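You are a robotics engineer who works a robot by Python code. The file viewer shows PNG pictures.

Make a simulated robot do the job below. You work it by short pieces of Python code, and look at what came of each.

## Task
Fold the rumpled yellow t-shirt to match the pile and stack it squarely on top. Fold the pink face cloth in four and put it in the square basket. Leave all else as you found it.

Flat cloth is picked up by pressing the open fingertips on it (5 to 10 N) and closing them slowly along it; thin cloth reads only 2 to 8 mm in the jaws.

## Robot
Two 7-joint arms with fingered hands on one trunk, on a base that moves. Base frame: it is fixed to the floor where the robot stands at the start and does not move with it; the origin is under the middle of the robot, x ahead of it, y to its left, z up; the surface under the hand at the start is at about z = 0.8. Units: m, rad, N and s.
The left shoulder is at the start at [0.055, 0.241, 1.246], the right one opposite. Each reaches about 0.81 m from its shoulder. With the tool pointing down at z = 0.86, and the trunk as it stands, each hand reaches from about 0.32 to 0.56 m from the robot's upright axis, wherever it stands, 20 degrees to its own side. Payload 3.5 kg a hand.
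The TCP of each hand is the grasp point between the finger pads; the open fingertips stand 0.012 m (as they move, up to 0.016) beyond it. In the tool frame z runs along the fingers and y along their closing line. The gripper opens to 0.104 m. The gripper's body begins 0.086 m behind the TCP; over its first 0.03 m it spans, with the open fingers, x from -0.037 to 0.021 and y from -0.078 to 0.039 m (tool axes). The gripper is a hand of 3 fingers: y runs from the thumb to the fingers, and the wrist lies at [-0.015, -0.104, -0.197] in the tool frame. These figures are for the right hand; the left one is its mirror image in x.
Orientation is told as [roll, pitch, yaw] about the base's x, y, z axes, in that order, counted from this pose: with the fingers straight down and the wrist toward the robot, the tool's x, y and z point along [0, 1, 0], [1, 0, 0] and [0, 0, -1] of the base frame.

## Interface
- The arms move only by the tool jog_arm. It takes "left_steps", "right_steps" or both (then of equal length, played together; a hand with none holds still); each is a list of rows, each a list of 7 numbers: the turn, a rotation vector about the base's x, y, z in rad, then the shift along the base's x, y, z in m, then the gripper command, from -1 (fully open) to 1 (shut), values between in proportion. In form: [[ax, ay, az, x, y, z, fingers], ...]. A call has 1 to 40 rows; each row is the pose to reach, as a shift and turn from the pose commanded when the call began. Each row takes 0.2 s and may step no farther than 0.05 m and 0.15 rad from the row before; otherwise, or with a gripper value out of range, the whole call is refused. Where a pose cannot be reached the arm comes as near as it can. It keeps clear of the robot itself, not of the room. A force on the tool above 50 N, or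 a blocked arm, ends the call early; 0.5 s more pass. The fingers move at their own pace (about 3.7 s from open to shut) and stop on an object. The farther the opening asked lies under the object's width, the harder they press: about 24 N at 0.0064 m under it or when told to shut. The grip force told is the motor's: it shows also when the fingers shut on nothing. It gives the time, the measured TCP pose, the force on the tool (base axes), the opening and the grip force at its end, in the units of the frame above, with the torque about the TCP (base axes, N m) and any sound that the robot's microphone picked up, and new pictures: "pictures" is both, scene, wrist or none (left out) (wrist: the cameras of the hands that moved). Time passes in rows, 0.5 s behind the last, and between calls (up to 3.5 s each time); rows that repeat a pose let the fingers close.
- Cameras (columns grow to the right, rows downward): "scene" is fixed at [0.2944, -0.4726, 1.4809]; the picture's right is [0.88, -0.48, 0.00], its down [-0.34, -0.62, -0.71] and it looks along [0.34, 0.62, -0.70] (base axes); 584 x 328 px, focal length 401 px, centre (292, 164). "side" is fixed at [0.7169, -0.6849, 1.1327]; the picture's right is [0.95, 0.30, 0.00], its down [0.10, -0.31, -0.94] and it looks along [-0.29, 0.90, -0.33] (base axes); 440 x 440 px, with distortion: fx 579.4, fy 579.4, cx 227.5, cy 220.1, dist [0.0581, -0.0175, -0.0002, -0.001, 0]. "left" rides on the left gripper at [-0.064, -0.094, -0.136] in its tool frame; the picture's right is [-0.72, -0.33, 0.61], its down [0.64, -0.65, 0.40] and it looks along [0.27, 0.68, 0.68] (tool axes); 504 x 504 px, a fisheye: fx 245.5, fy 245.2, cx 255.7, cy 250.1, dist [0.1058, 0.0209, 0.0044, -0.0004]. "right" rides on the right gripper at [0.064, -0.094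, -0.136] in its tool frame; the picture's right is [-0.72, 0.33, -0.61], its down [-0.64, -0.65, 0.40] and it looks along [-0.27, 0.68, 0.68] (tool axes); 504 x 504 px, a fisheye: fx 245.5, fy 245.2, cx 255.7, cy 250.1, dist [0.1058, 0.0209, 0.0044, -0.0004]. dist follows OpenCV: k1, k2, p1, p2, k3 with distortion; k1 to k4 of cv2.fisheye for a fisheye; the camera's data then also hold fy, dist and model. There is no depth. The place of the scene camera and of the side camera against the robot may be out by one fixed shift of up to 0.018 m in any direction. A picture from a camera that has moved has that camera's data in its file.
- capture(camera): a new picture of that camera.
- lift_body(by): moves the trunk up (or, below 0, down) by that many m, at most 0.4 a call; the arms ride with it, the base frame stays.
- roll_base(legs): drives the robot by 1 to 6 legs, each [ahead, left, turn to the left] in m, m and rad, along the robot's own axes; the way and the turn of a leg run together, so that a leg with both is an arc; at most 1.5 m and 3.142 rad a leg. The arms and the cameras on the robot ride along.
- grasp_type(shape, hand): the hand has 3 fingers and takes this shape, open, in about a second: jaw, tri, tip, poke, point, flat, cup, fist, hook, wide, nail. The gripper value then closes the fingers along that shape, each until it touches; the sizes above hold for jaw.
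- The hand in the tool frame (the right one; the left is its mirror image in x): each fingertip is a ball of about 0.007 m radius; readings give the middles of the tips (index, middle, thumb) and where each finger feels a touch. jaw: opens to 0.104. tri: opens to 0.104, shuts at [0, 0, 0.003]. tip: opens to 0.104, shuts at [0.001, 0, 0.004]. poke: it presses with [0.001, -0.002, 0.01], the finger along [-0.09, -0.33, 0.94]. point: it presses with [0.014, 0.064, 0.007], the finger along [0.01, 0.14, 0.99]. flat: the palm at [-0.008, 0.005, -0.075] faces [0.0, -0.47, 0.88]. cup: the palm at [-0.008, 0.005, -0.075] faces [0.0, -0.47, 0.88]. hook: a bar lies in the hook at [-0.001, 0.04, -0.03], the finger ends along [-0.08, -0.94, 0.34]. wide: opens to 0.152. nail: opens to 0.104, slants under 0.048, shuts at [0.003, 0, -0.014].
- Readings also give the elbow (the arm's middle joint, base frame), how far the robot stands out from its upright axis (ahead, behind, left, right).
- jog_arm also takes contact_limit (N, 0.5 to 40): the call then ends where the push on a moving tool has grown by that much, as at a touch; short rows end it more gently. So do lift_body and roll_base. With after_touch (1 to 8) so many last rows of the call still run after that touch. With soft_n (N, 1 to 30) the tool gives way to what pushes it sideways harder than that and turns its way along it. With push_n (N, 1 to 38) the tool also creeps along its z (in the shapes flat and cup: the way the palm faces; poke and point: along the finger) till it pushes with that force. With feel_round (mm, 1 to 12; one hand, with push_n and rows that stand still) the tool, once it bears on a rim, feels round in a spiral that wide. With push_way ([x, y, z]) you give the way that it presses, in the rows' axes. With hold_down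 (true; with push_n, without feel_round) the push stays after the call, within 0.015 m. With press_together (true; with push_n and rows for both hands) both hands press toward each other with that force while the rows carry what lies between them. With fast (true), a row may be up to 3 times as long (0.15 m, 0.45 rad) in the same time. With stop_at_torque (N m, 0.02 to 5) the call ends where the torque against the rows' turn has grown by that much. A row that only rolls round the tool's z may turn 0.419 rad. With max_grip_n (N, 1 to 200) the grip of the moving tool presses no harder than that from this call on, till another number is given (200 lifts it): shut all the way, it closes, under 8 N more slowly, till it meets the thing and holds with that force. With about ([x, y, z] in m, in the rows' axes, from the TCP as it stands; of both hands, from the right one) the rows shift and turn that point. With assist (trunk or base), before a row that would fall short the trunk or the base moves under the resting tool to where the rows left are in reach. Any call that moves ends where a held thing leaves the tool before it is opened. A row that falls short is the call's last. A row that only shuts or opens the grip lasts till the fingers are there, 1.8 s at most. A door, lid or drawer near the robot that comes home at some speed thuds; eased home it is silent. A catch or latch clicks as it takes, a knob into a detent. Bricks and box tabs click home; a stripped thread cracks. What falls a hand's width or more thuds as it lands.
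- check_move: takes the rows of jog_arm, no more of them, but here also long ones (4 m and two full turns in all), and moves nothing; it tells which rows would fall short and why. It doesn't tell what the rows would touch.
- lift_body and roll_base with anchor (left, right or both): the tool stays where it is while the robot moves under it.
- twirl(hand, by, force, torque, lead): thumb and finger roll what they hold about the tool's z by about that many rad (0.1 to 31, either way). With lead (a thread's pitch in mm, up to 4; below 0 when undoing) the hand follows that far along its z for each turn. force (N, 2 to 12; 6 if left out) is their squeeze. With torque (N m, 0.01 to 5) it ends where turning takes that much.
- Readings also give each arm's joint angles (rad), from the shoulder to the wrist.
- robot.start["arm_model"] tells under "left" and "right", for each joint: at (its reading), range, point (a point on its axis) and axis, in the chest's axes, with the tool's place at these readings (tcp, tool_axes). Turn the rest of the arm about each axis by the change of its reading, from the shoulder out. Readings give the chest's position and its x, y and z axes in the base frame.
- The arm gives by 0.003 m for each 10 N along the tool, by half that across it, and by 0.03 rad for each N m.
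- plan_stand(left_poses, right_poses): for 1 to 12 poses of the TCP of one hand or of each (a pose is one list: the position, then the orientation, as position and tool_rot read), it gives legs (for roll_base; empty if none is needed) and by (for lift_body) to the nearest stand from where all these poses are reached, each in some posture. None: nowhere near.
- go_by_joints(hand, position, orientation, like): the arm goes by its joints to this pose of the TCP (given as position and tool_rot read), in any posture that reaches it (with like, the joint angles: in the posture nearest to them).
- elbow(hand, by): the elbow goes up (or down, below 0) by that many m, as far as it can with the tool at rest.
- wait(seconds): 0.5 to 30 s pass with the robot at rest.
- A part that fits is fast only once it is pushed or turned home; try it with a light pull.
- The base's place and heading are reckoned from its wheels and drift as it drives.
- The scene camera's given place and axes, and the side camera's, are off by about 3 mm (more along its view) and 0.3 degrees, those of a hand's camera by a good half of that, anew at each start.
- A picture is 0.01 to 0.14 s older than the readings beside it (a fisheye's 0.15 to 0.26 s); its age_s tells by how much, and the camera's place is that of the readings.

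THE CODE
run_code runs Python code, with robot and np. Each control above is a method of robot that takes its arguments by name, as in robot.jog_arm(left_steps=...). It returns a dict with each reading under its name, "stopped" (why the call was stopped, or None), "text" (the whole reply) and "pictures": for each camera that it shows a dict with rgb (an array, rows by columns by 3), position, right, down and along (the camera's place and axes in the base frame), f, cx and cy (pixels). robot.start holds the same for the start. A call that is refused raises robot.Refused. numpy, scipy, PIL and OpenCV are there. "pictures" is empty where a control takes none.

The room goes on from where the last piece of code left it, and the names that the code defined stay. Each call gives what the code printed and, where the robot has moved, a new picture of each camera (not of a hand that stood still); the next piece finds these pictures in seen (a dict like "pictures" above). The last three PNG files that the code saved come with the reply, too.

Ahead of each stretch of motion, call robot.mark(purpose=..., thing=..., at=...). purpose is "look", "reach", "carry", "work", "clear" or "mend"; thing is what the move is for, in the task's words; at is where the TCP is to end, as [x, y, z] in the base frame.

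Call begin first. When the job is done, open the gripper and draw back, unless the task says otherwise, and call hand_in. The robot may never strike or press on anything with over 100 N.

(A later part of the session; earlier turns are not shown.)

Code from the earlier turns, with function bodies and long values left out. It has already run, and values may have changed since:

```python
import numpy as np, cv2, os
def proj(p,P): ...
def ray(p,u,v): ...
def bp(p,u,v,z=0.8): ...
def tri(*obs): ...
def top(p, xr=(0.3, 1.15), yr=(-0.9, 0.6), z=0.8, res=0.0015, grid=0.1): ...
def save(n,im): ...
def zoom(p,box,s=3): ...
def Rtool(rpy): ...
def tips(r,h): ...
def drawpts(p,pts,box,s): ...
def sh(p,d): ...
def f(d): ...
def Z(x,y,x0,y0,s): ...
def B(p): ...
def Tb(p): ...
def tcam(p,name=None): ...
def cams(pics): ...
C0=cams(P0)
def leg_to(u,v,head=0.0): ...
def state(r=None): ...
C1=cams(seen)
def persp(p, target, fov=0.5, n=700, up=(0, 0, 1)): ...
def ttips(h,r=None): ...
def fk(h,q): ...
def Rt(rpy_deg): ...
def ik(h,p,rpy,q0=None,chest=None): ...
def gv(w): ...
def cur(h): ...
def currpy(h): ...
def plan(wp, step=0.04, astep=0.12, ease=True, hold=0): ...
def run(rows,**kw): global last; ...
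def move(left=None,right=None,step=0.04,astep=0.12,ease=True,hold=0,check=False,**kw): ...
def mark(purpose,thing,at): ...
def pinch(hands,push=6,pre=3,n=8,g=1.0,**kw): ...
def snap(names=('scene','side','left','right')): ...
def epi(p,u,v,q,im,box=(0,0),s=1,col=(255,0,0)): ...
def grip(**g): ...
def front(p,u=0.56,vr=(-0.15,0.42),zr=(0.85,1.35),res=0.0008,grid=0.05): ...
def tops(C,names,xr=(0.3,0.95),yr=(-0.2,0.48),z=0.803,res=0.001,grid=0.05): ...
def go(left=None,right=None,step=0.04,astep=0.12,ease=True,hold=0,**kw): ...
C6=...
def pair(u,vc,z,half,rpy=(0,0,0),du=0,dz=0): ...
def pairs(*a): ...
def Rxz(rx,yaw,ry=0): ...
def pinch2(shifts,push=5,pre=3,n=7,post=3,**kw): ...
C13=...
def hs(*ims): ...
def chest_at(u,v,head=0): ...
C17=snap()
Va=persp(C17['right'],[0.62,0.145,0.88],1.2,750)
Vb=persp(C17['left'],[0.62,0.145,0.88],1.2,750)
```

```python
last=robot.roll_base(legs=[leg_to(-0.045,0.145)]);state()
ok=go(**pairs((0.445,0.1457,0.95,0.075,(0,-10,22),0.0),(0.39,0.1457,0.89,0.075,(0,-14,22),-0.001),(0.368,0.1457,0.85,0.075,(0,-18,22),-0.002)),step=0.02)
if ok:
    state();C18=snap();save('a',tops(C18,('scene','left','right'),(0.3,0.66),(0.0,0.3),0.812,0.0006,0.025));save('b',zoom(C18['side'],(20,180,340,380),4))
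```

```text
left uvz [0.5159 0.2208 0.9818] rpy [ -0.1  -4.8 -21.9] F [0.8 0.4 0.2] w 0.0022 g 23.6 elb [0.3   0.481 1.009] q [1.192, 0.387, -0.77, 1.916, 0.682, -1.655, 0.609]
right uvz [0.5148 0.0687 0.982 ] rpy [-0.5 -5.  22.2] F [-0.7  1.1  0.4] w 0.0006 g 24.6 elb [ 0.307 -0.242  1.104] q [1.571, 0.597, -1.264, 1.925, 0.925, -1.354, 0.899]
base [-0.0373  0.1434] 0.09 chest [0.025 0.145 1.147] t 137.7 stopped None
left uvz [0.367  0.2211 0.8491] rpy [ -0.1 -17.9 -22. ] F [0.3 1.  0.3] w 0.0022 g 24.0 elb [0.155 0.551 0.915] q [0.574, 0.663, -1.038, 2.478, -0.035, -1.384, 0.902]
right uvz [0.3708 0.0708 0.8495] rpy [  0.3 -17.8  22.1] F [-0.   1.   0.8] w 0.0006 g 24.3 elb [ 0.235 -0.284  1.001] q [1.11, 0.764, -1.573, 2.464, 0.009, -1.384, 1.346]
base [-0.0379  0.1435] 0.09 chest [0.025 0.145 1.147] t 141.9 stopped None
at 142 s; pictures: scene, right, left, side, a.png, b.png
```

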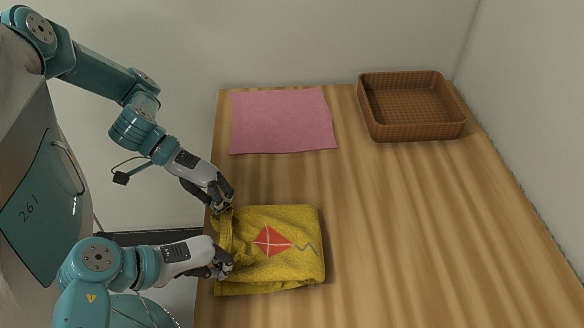

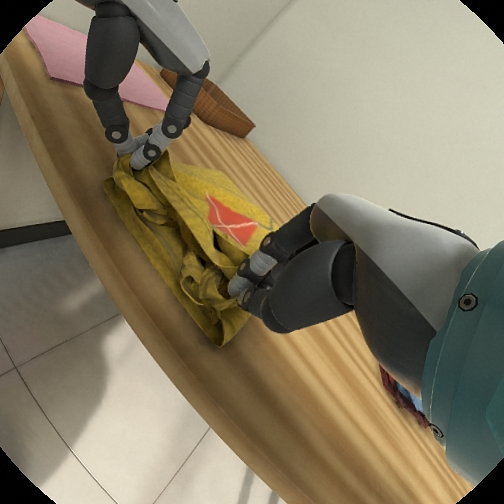

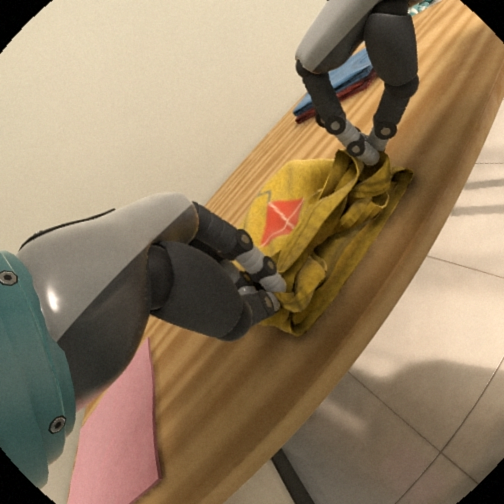

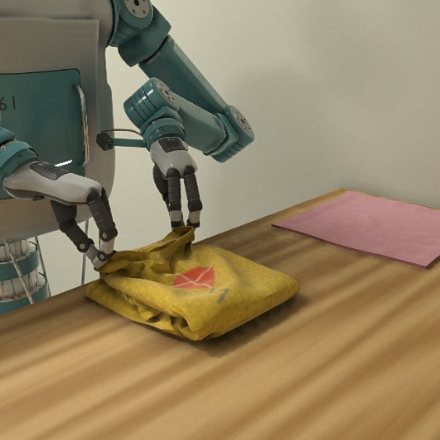

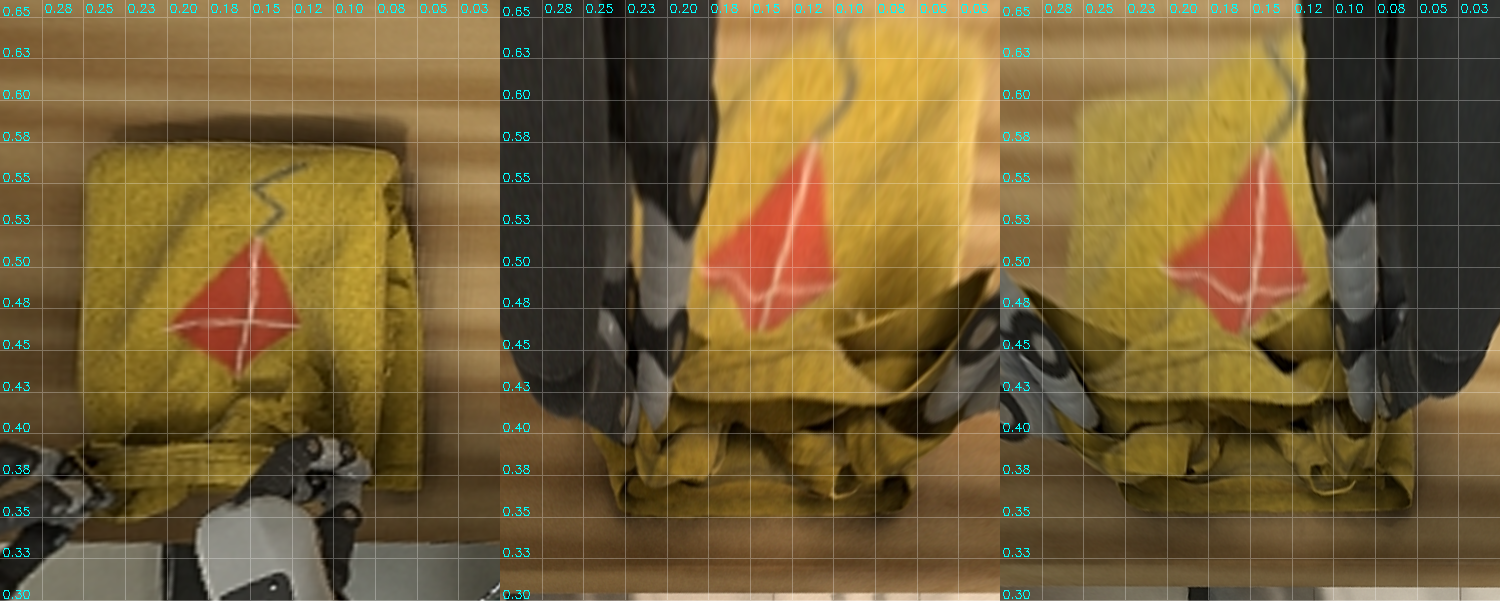

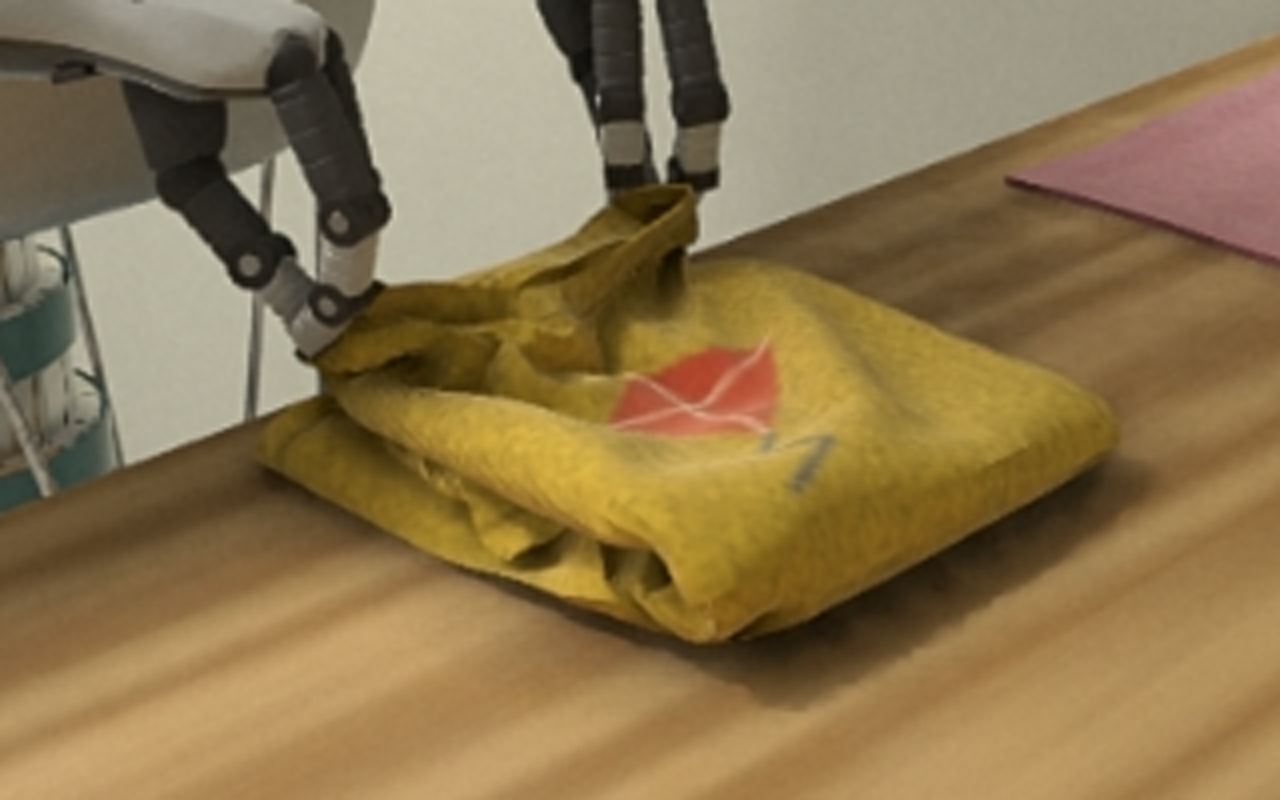

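```python
ok=go(**pairs((0.366,0.1457,0.836,0.077,(0,-18,22),-0.002)),step=0.01)
if ok:
    mark('clear','yellow t-shirt',[0.40,0.0,0.93])
    g2=gv(0.02);fr=(0.25,0.5,0.75,1,1)
    run({'left_steps':[[0,0,0,*B([-0.007*f,0.003*f,0.002*f]).tolist(),1+(g2-1)*f] for f in fr],'right_steps':[[0,0,0,*B([-0.007*f,-0.003*f,0.002*f]).tolist(),1+(g2-1)*f] for f in fr]})
    ok=go(**pairs((0.356,0.1457,0.875,0.09,(0,-10,24),-0.002),(0.42,0.1457,0.925,0.10,(0,-5,24),0)),step=0.025)
    state();C19=snap();save('a',tops(C19,('scene','left','right'),(0.3,0.66),(0.0,0.3),0.825,0.0006,0.025));save('b',zoom(C19['side'],(20,180,340,380),4))
```

```text
NOT RUN: left hand would fall short: row 2, 3, 4 (row 2: joint 4 at its end (1 is at the shoulder); short by 0.022 m and 0.087 rad; another posture of the arm reaches the last pose; with assist the robot looks for a place from which the rows are in reach)
right hand would fall short: row 2, 3 (row 2: joint 4 at its end (1 is at the shoulder); short by 0.012 m and 0.035 rad; another posture of the arm reaches the last pose; with assist the robot looks for a place from which the rows are in reach)
left fingertips at the last pose, as now bent (base frame): [[0.491, 0.033, 0.923], [0.503, 0.044, 0.923], [0.472, 0.063, 0.921]]
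right fingertips at the last pose, as now bent (base frame): [[0.418, -0.126, 0.923], [0.418, -0.143, 0.923], [0.383, -0.132, 0.921]]
left uvz [0.3571 0.2253 0.8383] rpy [ -0.1 -17.9 -22. ] F [0.5 1.5 0.4] w 0.0198 g 0.0 elb [0.145 0.56  0.916] q [0.541, 0.695, -1.068, 2.487, -0.084, -1.354, 0.932]
right uvz [0.361  0.0655 0.8378] rpy [ -0.4 -18.1  21.8] F [-0.3  1.1  0.7] w 0.0189 g 0.2 elb [ 0.226 -0.286  0.993] q [1.063, 0.775, -1.6, 2.475, -0.07, -1.396, 1.354]
base [-0.0379  0.1435] 0.09 chest [0.025 0.145 1.147] t 144.2 stopped None
at 144 s; pictures: scene, right, left, side, a.png, b.png
```

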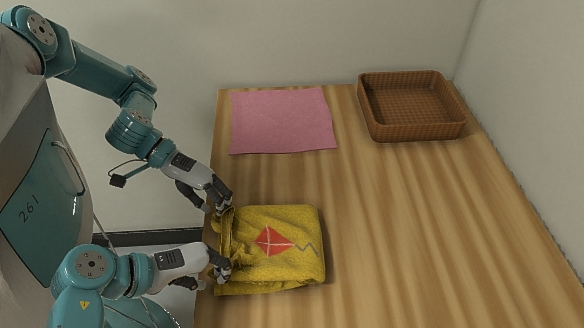

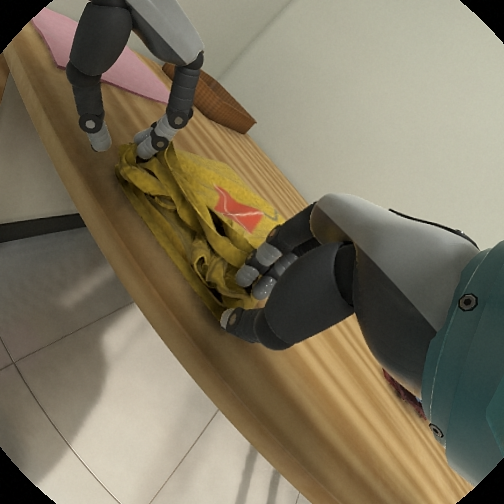

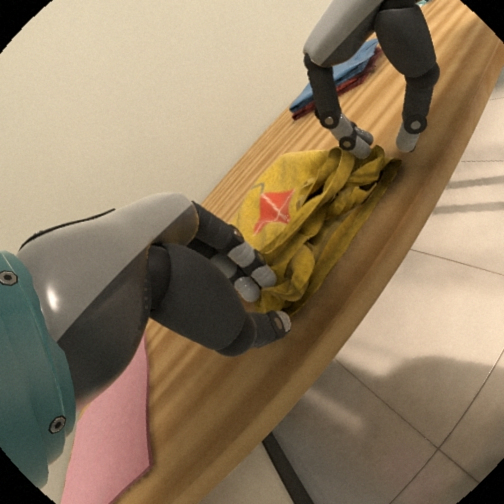

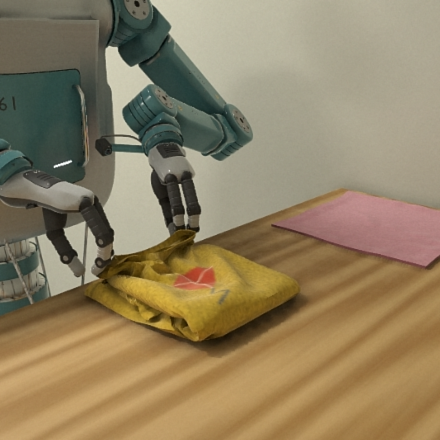

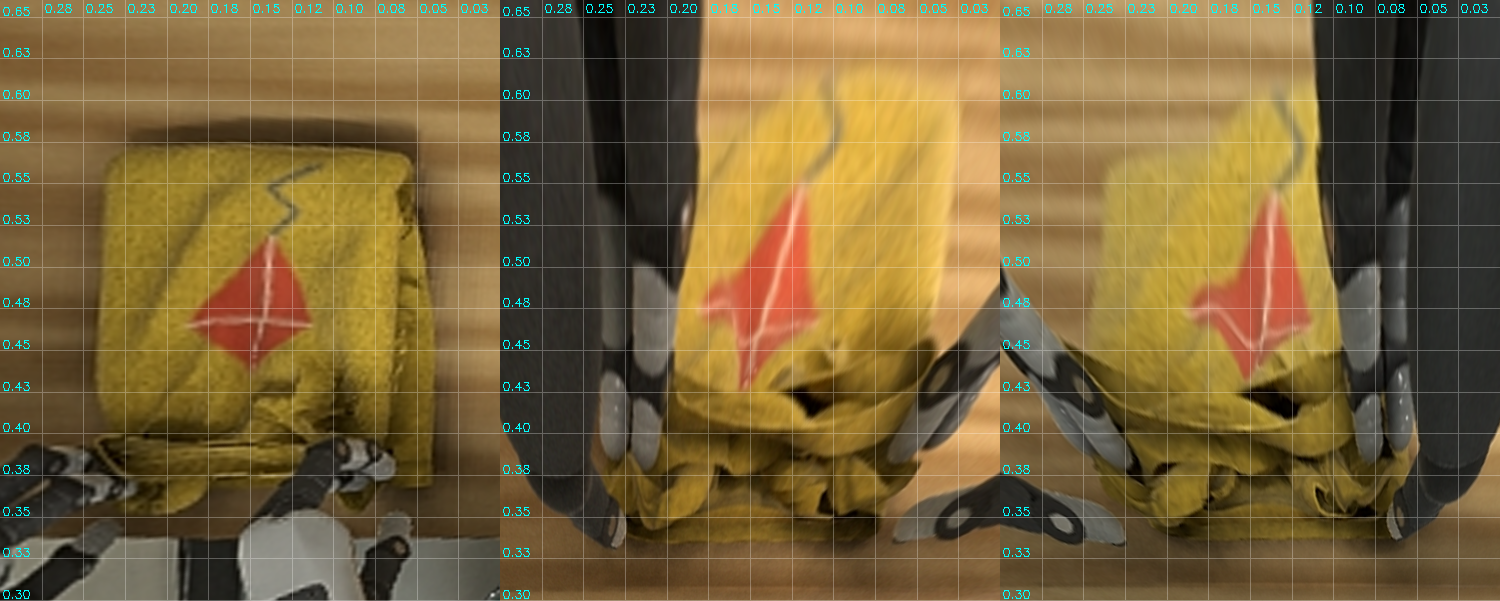

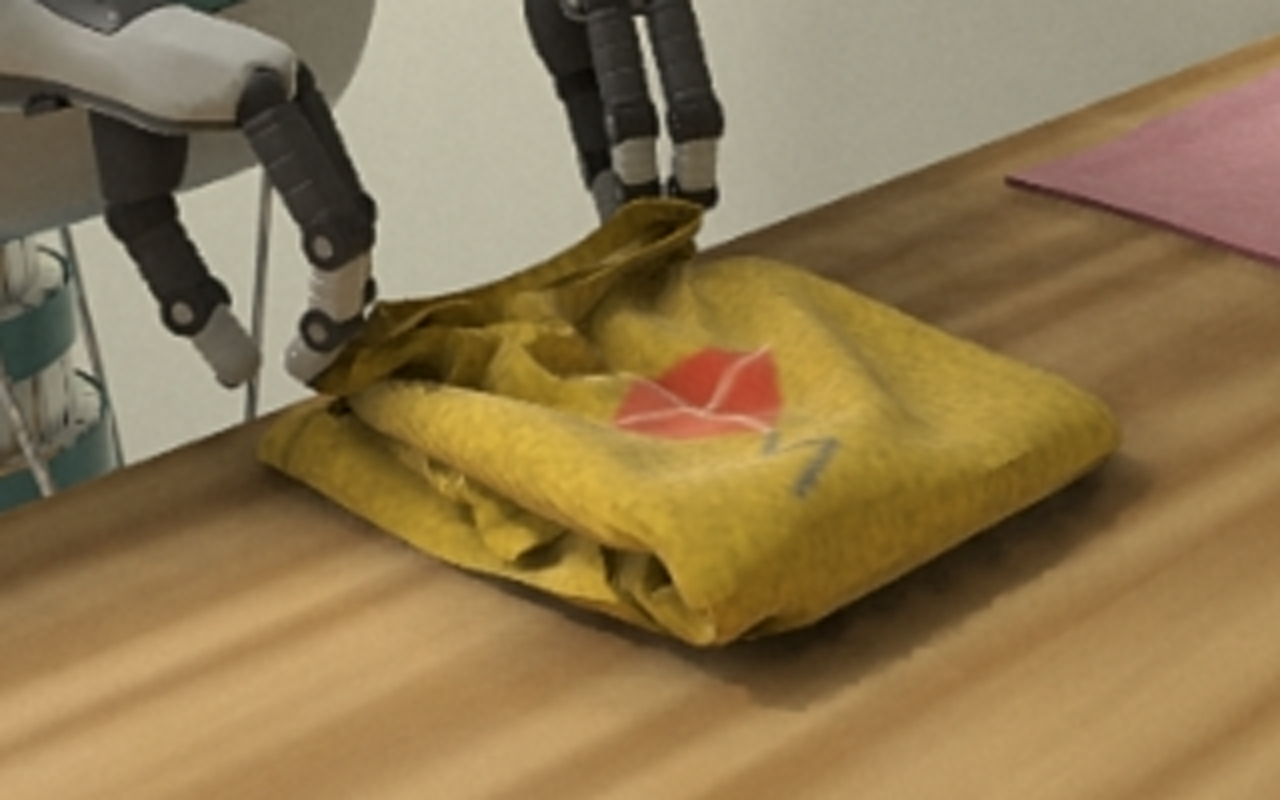

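```python
for cand in [((0.362,0.1457,0.868,0.083,(0,-3,28),-0.002),(0.40,0.1457,0.905,0.085,(0,0,28),0),(0.50,0.1457,0.915,0.075,(0,0,25),0)),
             ((0.368,0.1457,0.868,0.083,(0,2,32),-0.002),(0.41,0.1457,0.905,0.085,(0,0,30),0),(0.50,0.1457,0.915,0.075,(0,0,25),0))]:
    ok=go(**pairs(*cand),step=0.025)
    if ok:break
if ok:
    state();C19=snap();save('a',tops(C19,('scene','left','right'),(0.3,0.66),(0.0,0.3),0.825,0.0006,0.025));save('b',zoom(C19['side'],(20,180,340,380),4))
    T2=np.vstack([ttips('left'),ttips('right')])
    save('c',hs(drawpts(C19['scene'],T2,(240,150,340,280),6),drawpts(C19['side'],T2,(120,150,290,260),6)))
```

```text
left uvz [0.4997 0.2207 0.9151] rpy [  0.3   0.1 -25.2] F [1.  0.8 1.3] w 0.0205 g 0.0 elb [0.281 0.49  0.984] q [1.094, 0.424, -0.845, 1.906, 0.679, -1.573, 0.572]
right uvz [0.5002 0.0707 0.9152] rpy [ 0.1 -0.1 25.4] F [-0.2  0.9  0.9] w 0.0186 g 0.1 elb [ 0.302 -0.244  1.083] q [1.501, 0.604, -1.365, 1.902, 0.913, -1.257, 0.873]
base [-0.0379  0.1435] 0.09 chest [0.025 0.145 1.146] t 146.8 stopped None
at 147 s; pictures: scene, right, left, side, a.png, b.png, c.png
```

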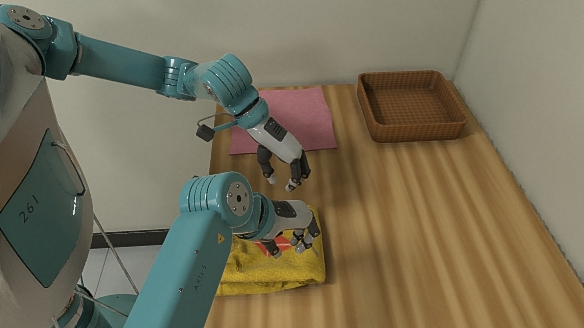

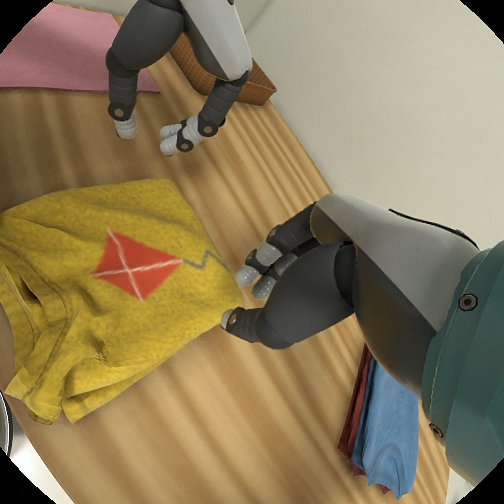

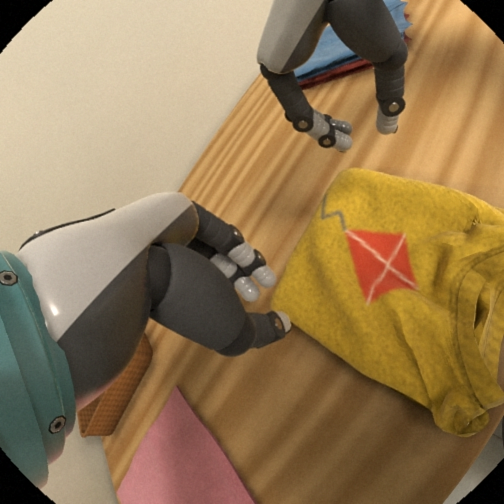

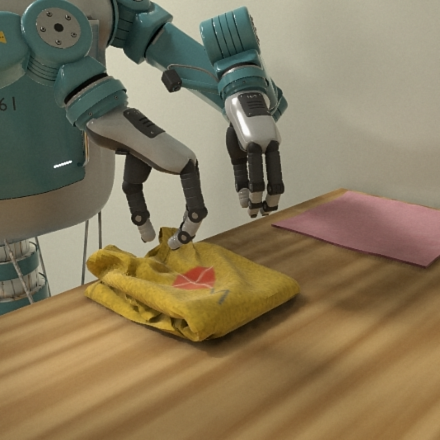

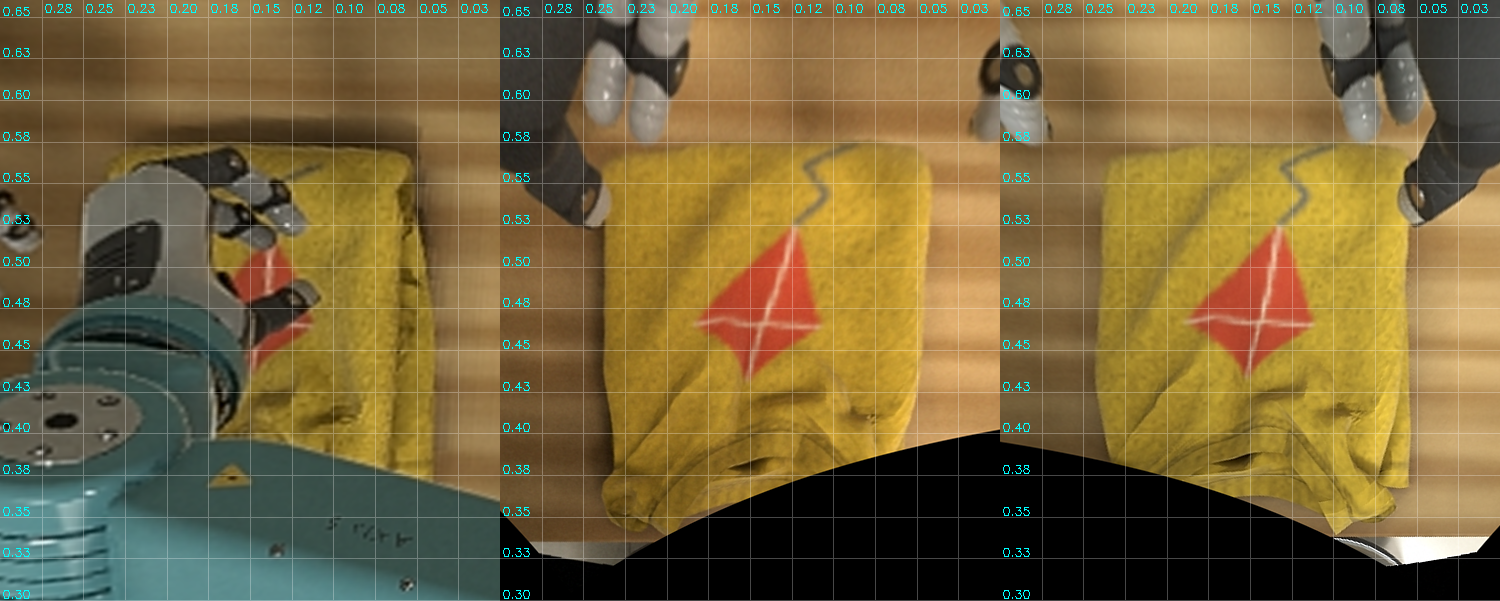

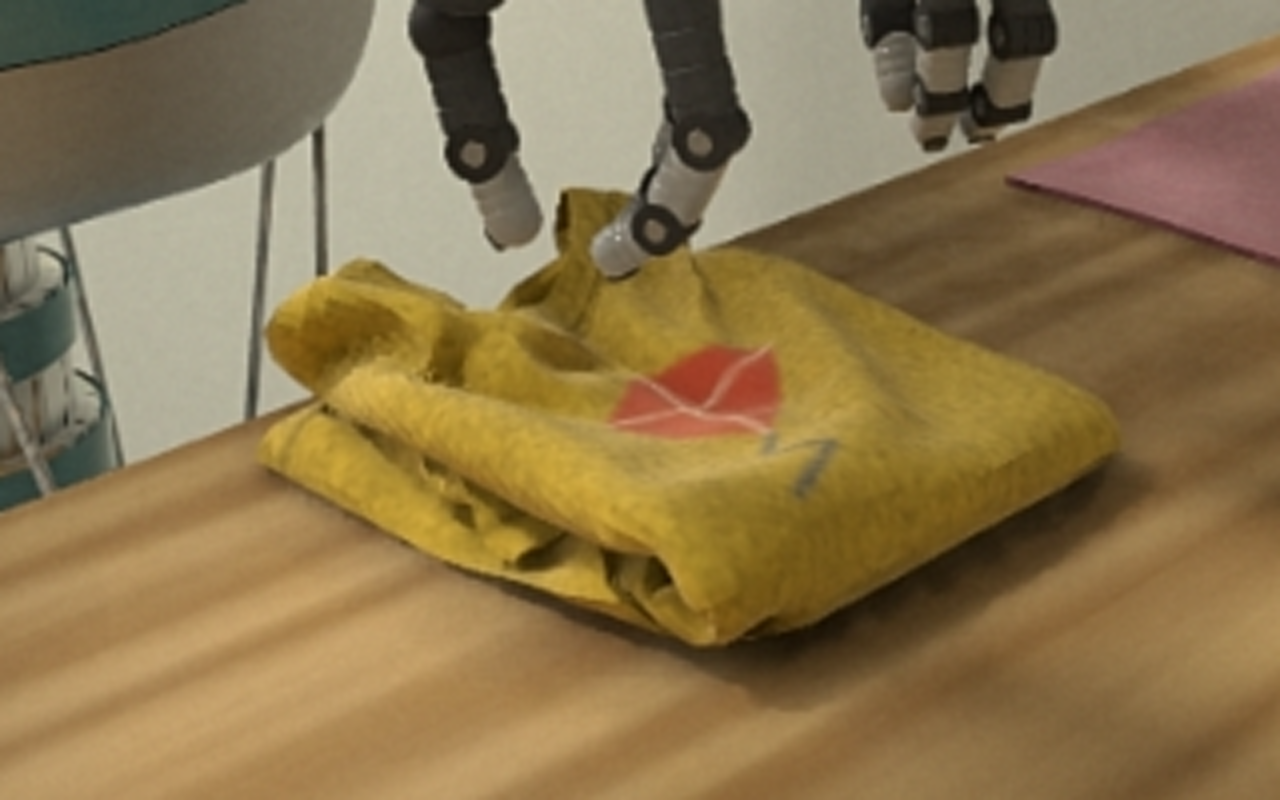

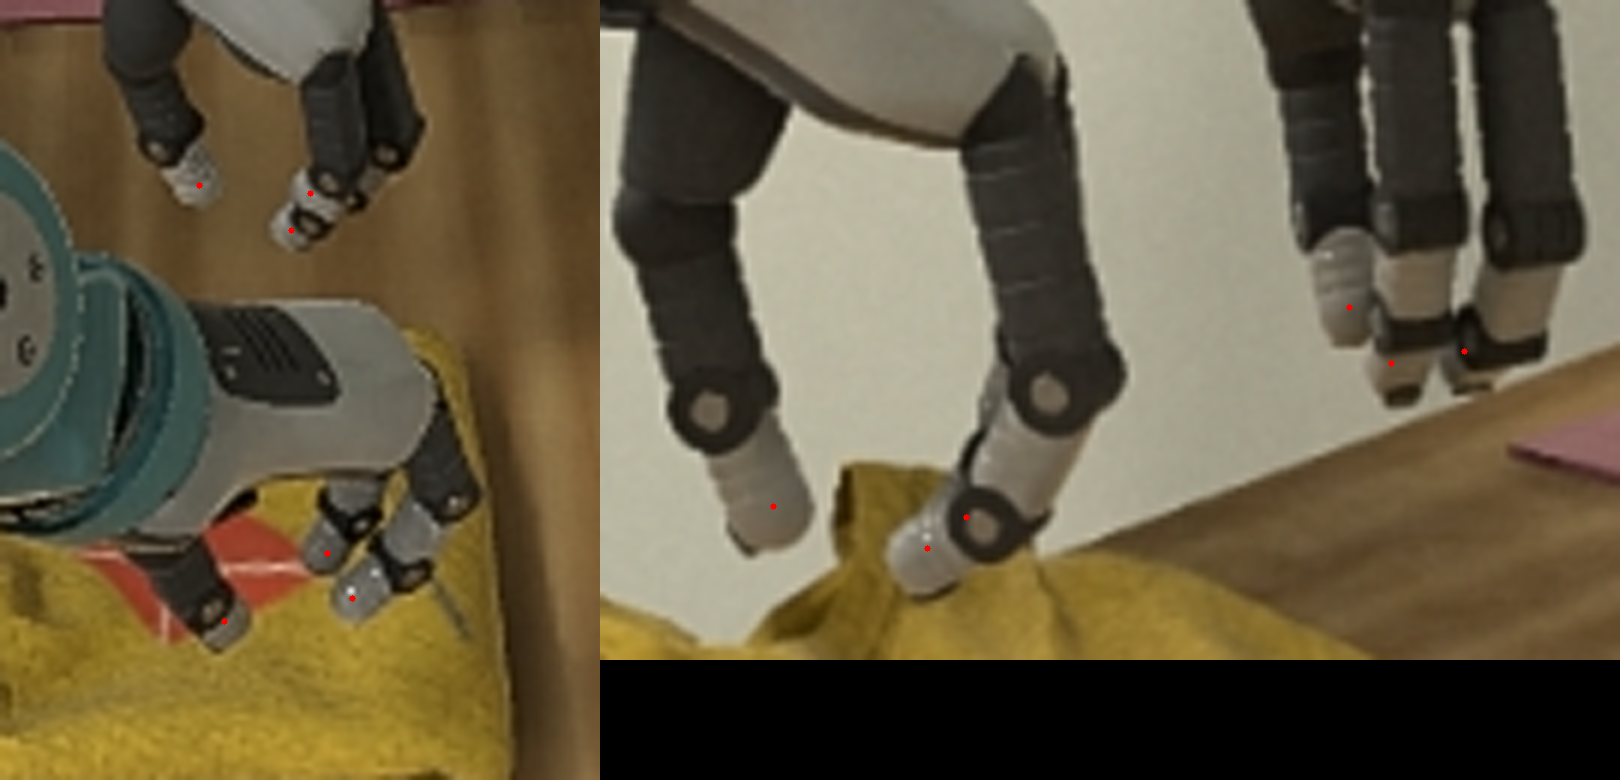

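```python
g4=gv(0.038)
mark('reach','folded yellow t-shirt',[0.556,0.08,0.82])
wl=[([0.552,0.213,0.875],[0,5,-22],g4),([0.558,0.211,0.85],[0,8,-22],None),([0.558,0.211,0.822],[0,8,-22],None)]
wr=[([0.552,0.078,0.875],[0,5,22],g4),([0.558,0.080,0.85],[0,8,22],None),([0.558,0.080,0.824],[0,8,22],None)]
ok=go(left=wl,right=wr,step=0.016)
state();print(ttips('left'),ttips('right'))
```

```text
left uvz [0.5583 0.2109 0.822 ] rpy [ -0.1   7.7 -21.8] F [ 0.5 -0.3  1.4] w 0.0366 g 0.1 elb [0.292 0.441 0.977] q [1.098, 0.26, -0.913, 1.405, 0.632, -1.37, 0.442]
right uvz [0.5582 0.0801 0.8242] rpy [-0.1  8.  21.7] F [-0.2  1.   1.1] w 0.0363 g 0.1 elb [ 0.321 -0.181  1.053] q [1.421, 0.38, -1.431, 1.401, 0.948, -1.131, 0.702]
base [-0.0379  0.1435] 0.09 chest [0.025 0.145 1.147] t 149.0 stopped None
[[0.5795156  0.19607015 0.81437577]
 [0.58677735 0.21212279 0.81494109]
 [0.53362495 0.22142256 0.82218304]] [[0.57915203 0.09476545 0.81633018]
 [0.58550191 0.07942668 0.81653319]
 [0.53283863 0.06988872 0.82552024]]
at 149 s; pictures: scene, right, left, side
```

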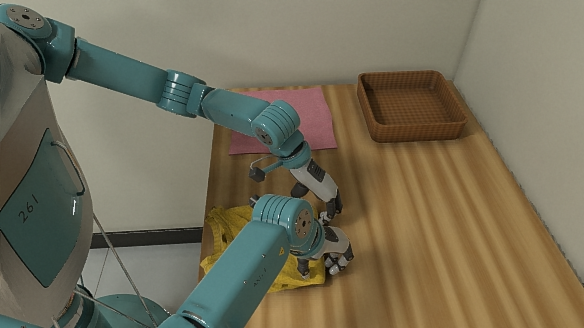

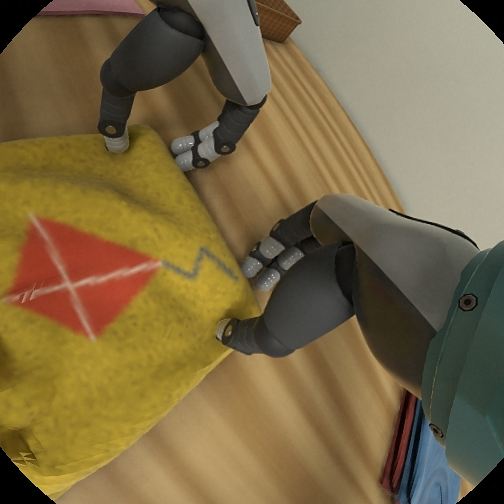

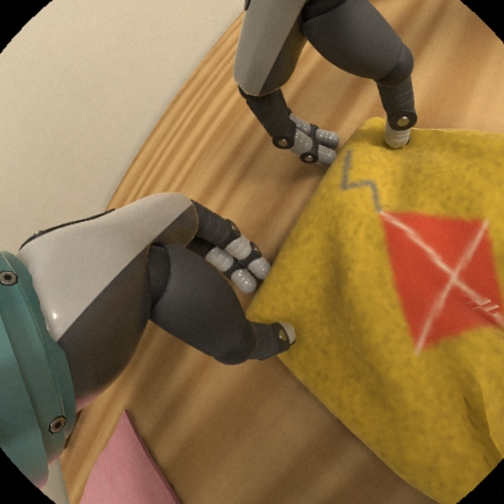

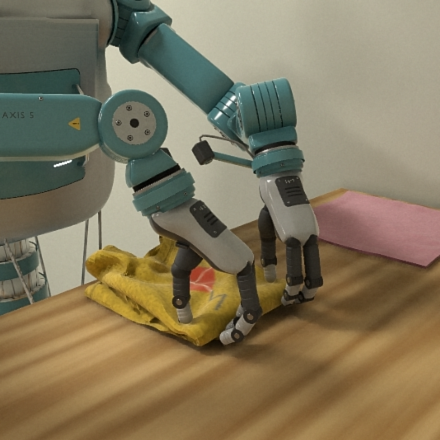

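```python
pinch2({'left':[-0.009,0.002,0],'right':[-0.009,-0.002,0]},push=5,pre=4,n=7);state();print(ttips('left'),ttips('right'))
```

```text
left uvz [0.5486 0.2127 0.8162] rpy [ -0.2   7.6 -21.8] F [ 2.7 -0.6  5.2] w 0.009 g 24.2 elb [0.286 0.447 0.971] q [1.068, 0.281, -0.915, 1.454, 0.62, -1.374, 0.459]
right uvz [0.548  0.0779 0.8175] rpy [ 0.   7.9 21.7] F [1.4 2.5 4.2] w 0.0099 g 24.2 elb [ 0.317 -0.189  1.048] q [1.4, 0.407, -1.435, 1.45, 0.922, -1.131, 0.733]
base [-0.0379  0.1435] 0.09 chest [0.024 0.145 1.147] t 152.5 stopped None
[[0.55785036 0.20406199 0.80968611]
 [0.56095796 0.2194113  0.81203373]
 [0.5429262  0.21349026 0.81643793]] [[0.55845147 0.08611248 0.81159564]
 [0.56331816 0.07168993 0.81231374]
 [0.54159662 0.07585616 0.81692217]]
at 153 s; pictures: scene, right, left, side
```

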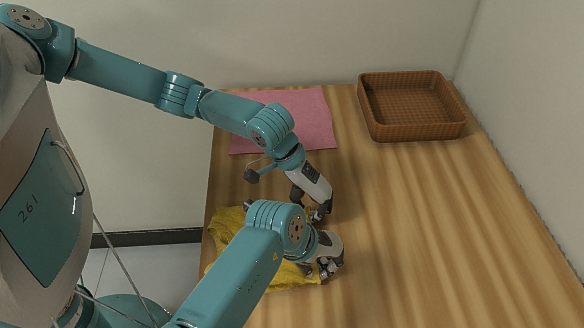

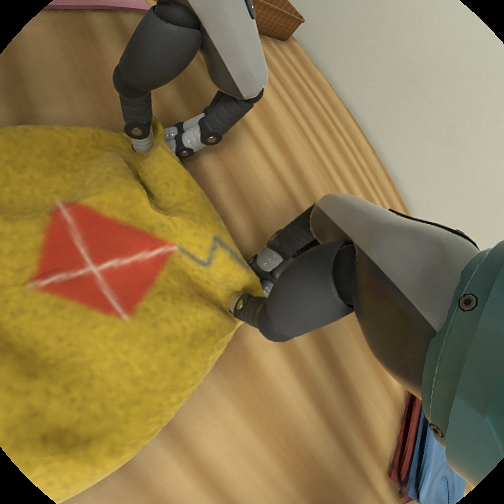

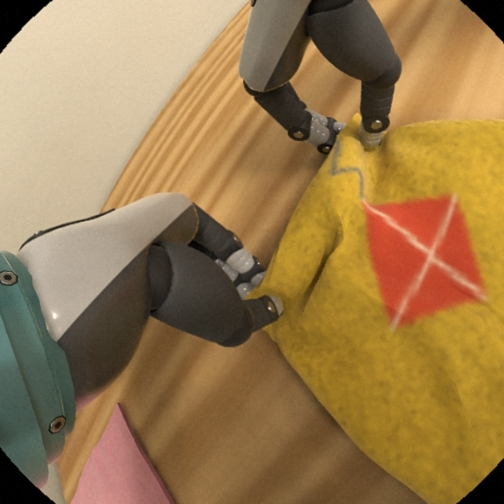

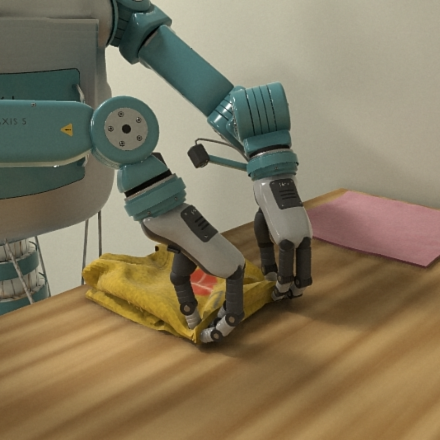

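```python
mark('carry','folded yellow t-shirt',[0.82,-0.33,0.855])
ok=go(**pairs((0.548,0.1453,0.88,0.068,(0,4,22)),(0.53,0.1453,0.99,0.0685,(0,-5,22)),(0.50,0.1453,1.075,0.0685,(0,-12,22))),step=0.025)
if ok:
    state();C20=snap()
    save('a',hs(front(C20['left'],0.5,(0.0,0.3),(0.8,1.12),0.0005),front(C20['right'],0.5,(0.0,0.3),(0.8,1.12),0.0005)));save('b',zoom(C20['side'],(60,20,340,320),3))
```

```text
left uvz [0.4995 0.2149 1.0736] rpy [  0.3 -11.6 -22. ] F [0.5 0.1 0.2] w 0.0074 g 24.0 elb [0.319 0.472 1.049] q [1.34, 0.353, -0.696, 2.012, 0.728, -1.791, 0.667]
right uvz [0.4994 0.0766 1.073 ] rpy [  0.  -11.8  21.8] F [-0.1  1.7  0.3] w 0.0074 g 24.2 elb [ 0.308 -0.245  1.149] q [1.73, 0.604, -1.192, 2.014, 0.998, -1.436, 0.972]
base [-0.0379  0.1435] 0.09 chest [0.025 0.145 1.147] t 155.4 stopped None
at 157 s; pictures: scene, right, left, side, a.png, b.png
```

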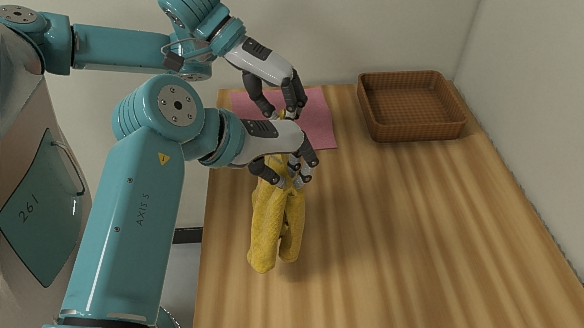

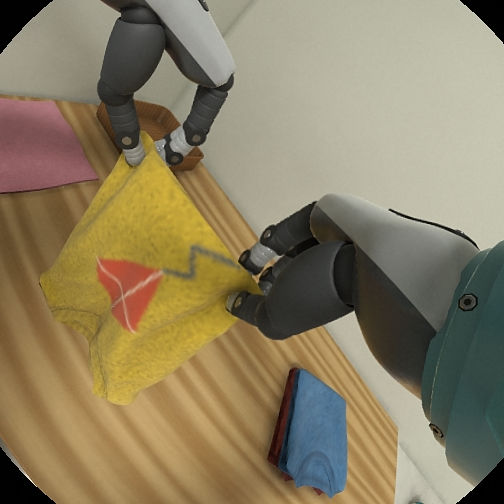

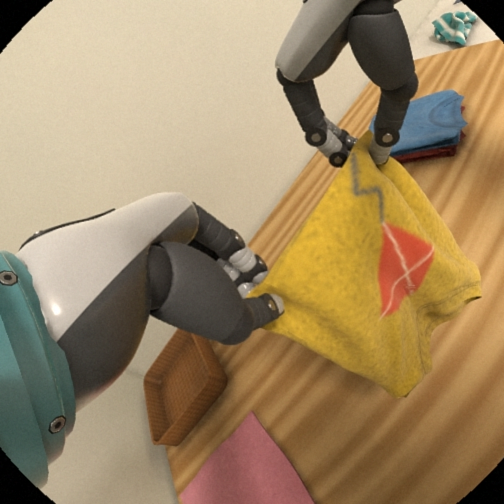

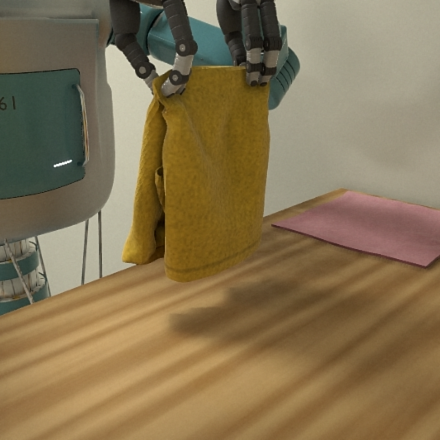

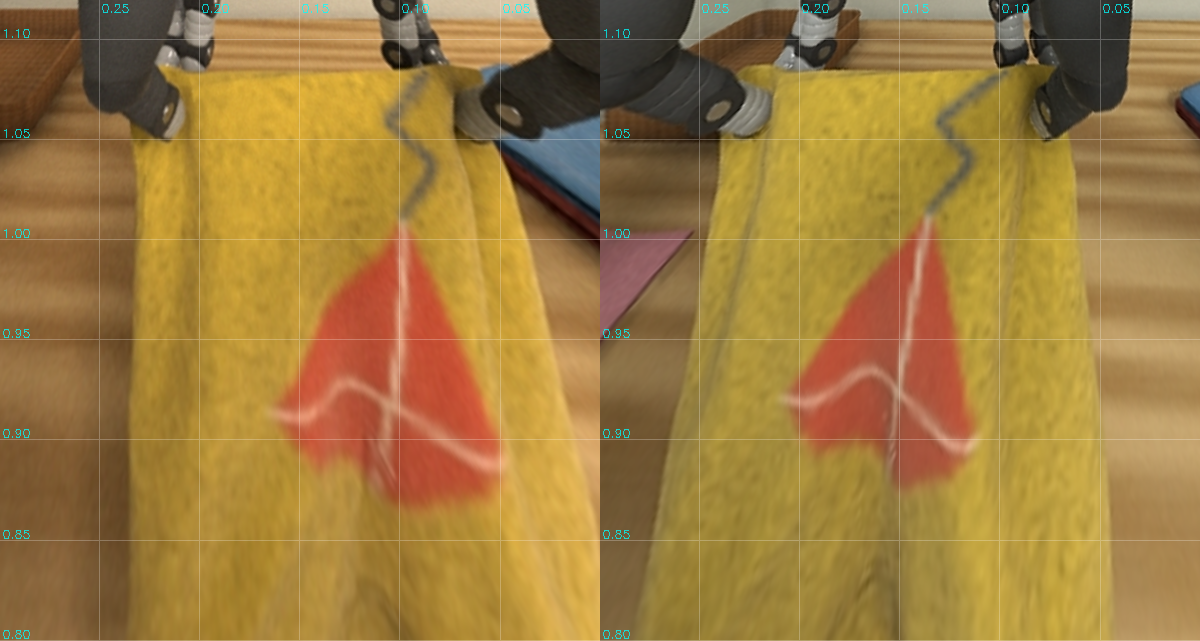

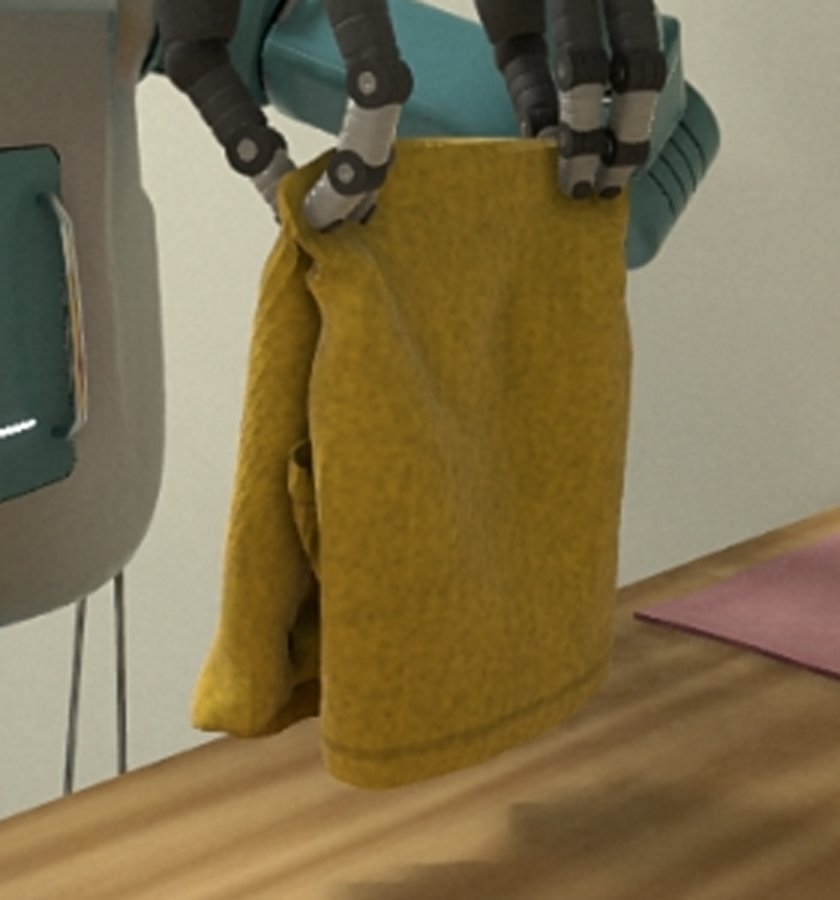

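```python
print('hem R',tri((C20['side'],175,281),(C20['scene'],289,261)))
print('sh R',tri((C20['side'],130,263),(C20['scene'],262,272),(C20['right'],125,404)))
print('neck/sh L',tri((C20['right'],41,285),(C20['left'],403,397)))
print('neck R',tri((C20['right'],95,390),(C20['left'],480,297)))
save('a',hs(*[top(c,(0.52,0.92),(-0.46,-0.11),0.835,0.0007,0.05) for c in(C6['right'],C20['right'],C20['left'])]))
save('b',hs(*[top(c,(0.52,0.92),(-0.46,-0.11),0.835,0.0007,0.05) for c in(C0['right'],C13['right'],C1['left'])]))
save('c',hs(zoom(C20['right'],(20,230,200,420),4),zoom(C20['left'],(324,220,504,410),4)))
```

```text
hem R (array([0.50478178, 0.08191181, 0.8546393 ]), [0.00027548852184483026, 0.00027548852184490973])
sh R (array([0.45476226, 0.05393321, 0.87047227]), [0.003158084368769564, 0.0019485988011730638, 0.004656114396244261])
neck/sh L (array([0.44361325, 0.22371689, 0.86362291]), [0.0012747916465011525, 0.0012747916465012939])
neck R (array([0.42805472, 0.08468838, 0.88058004]), [0.0033151563287077543, 0.0033151563287078262])
at 157 s; pictures: a.png, b.png, c.png
```

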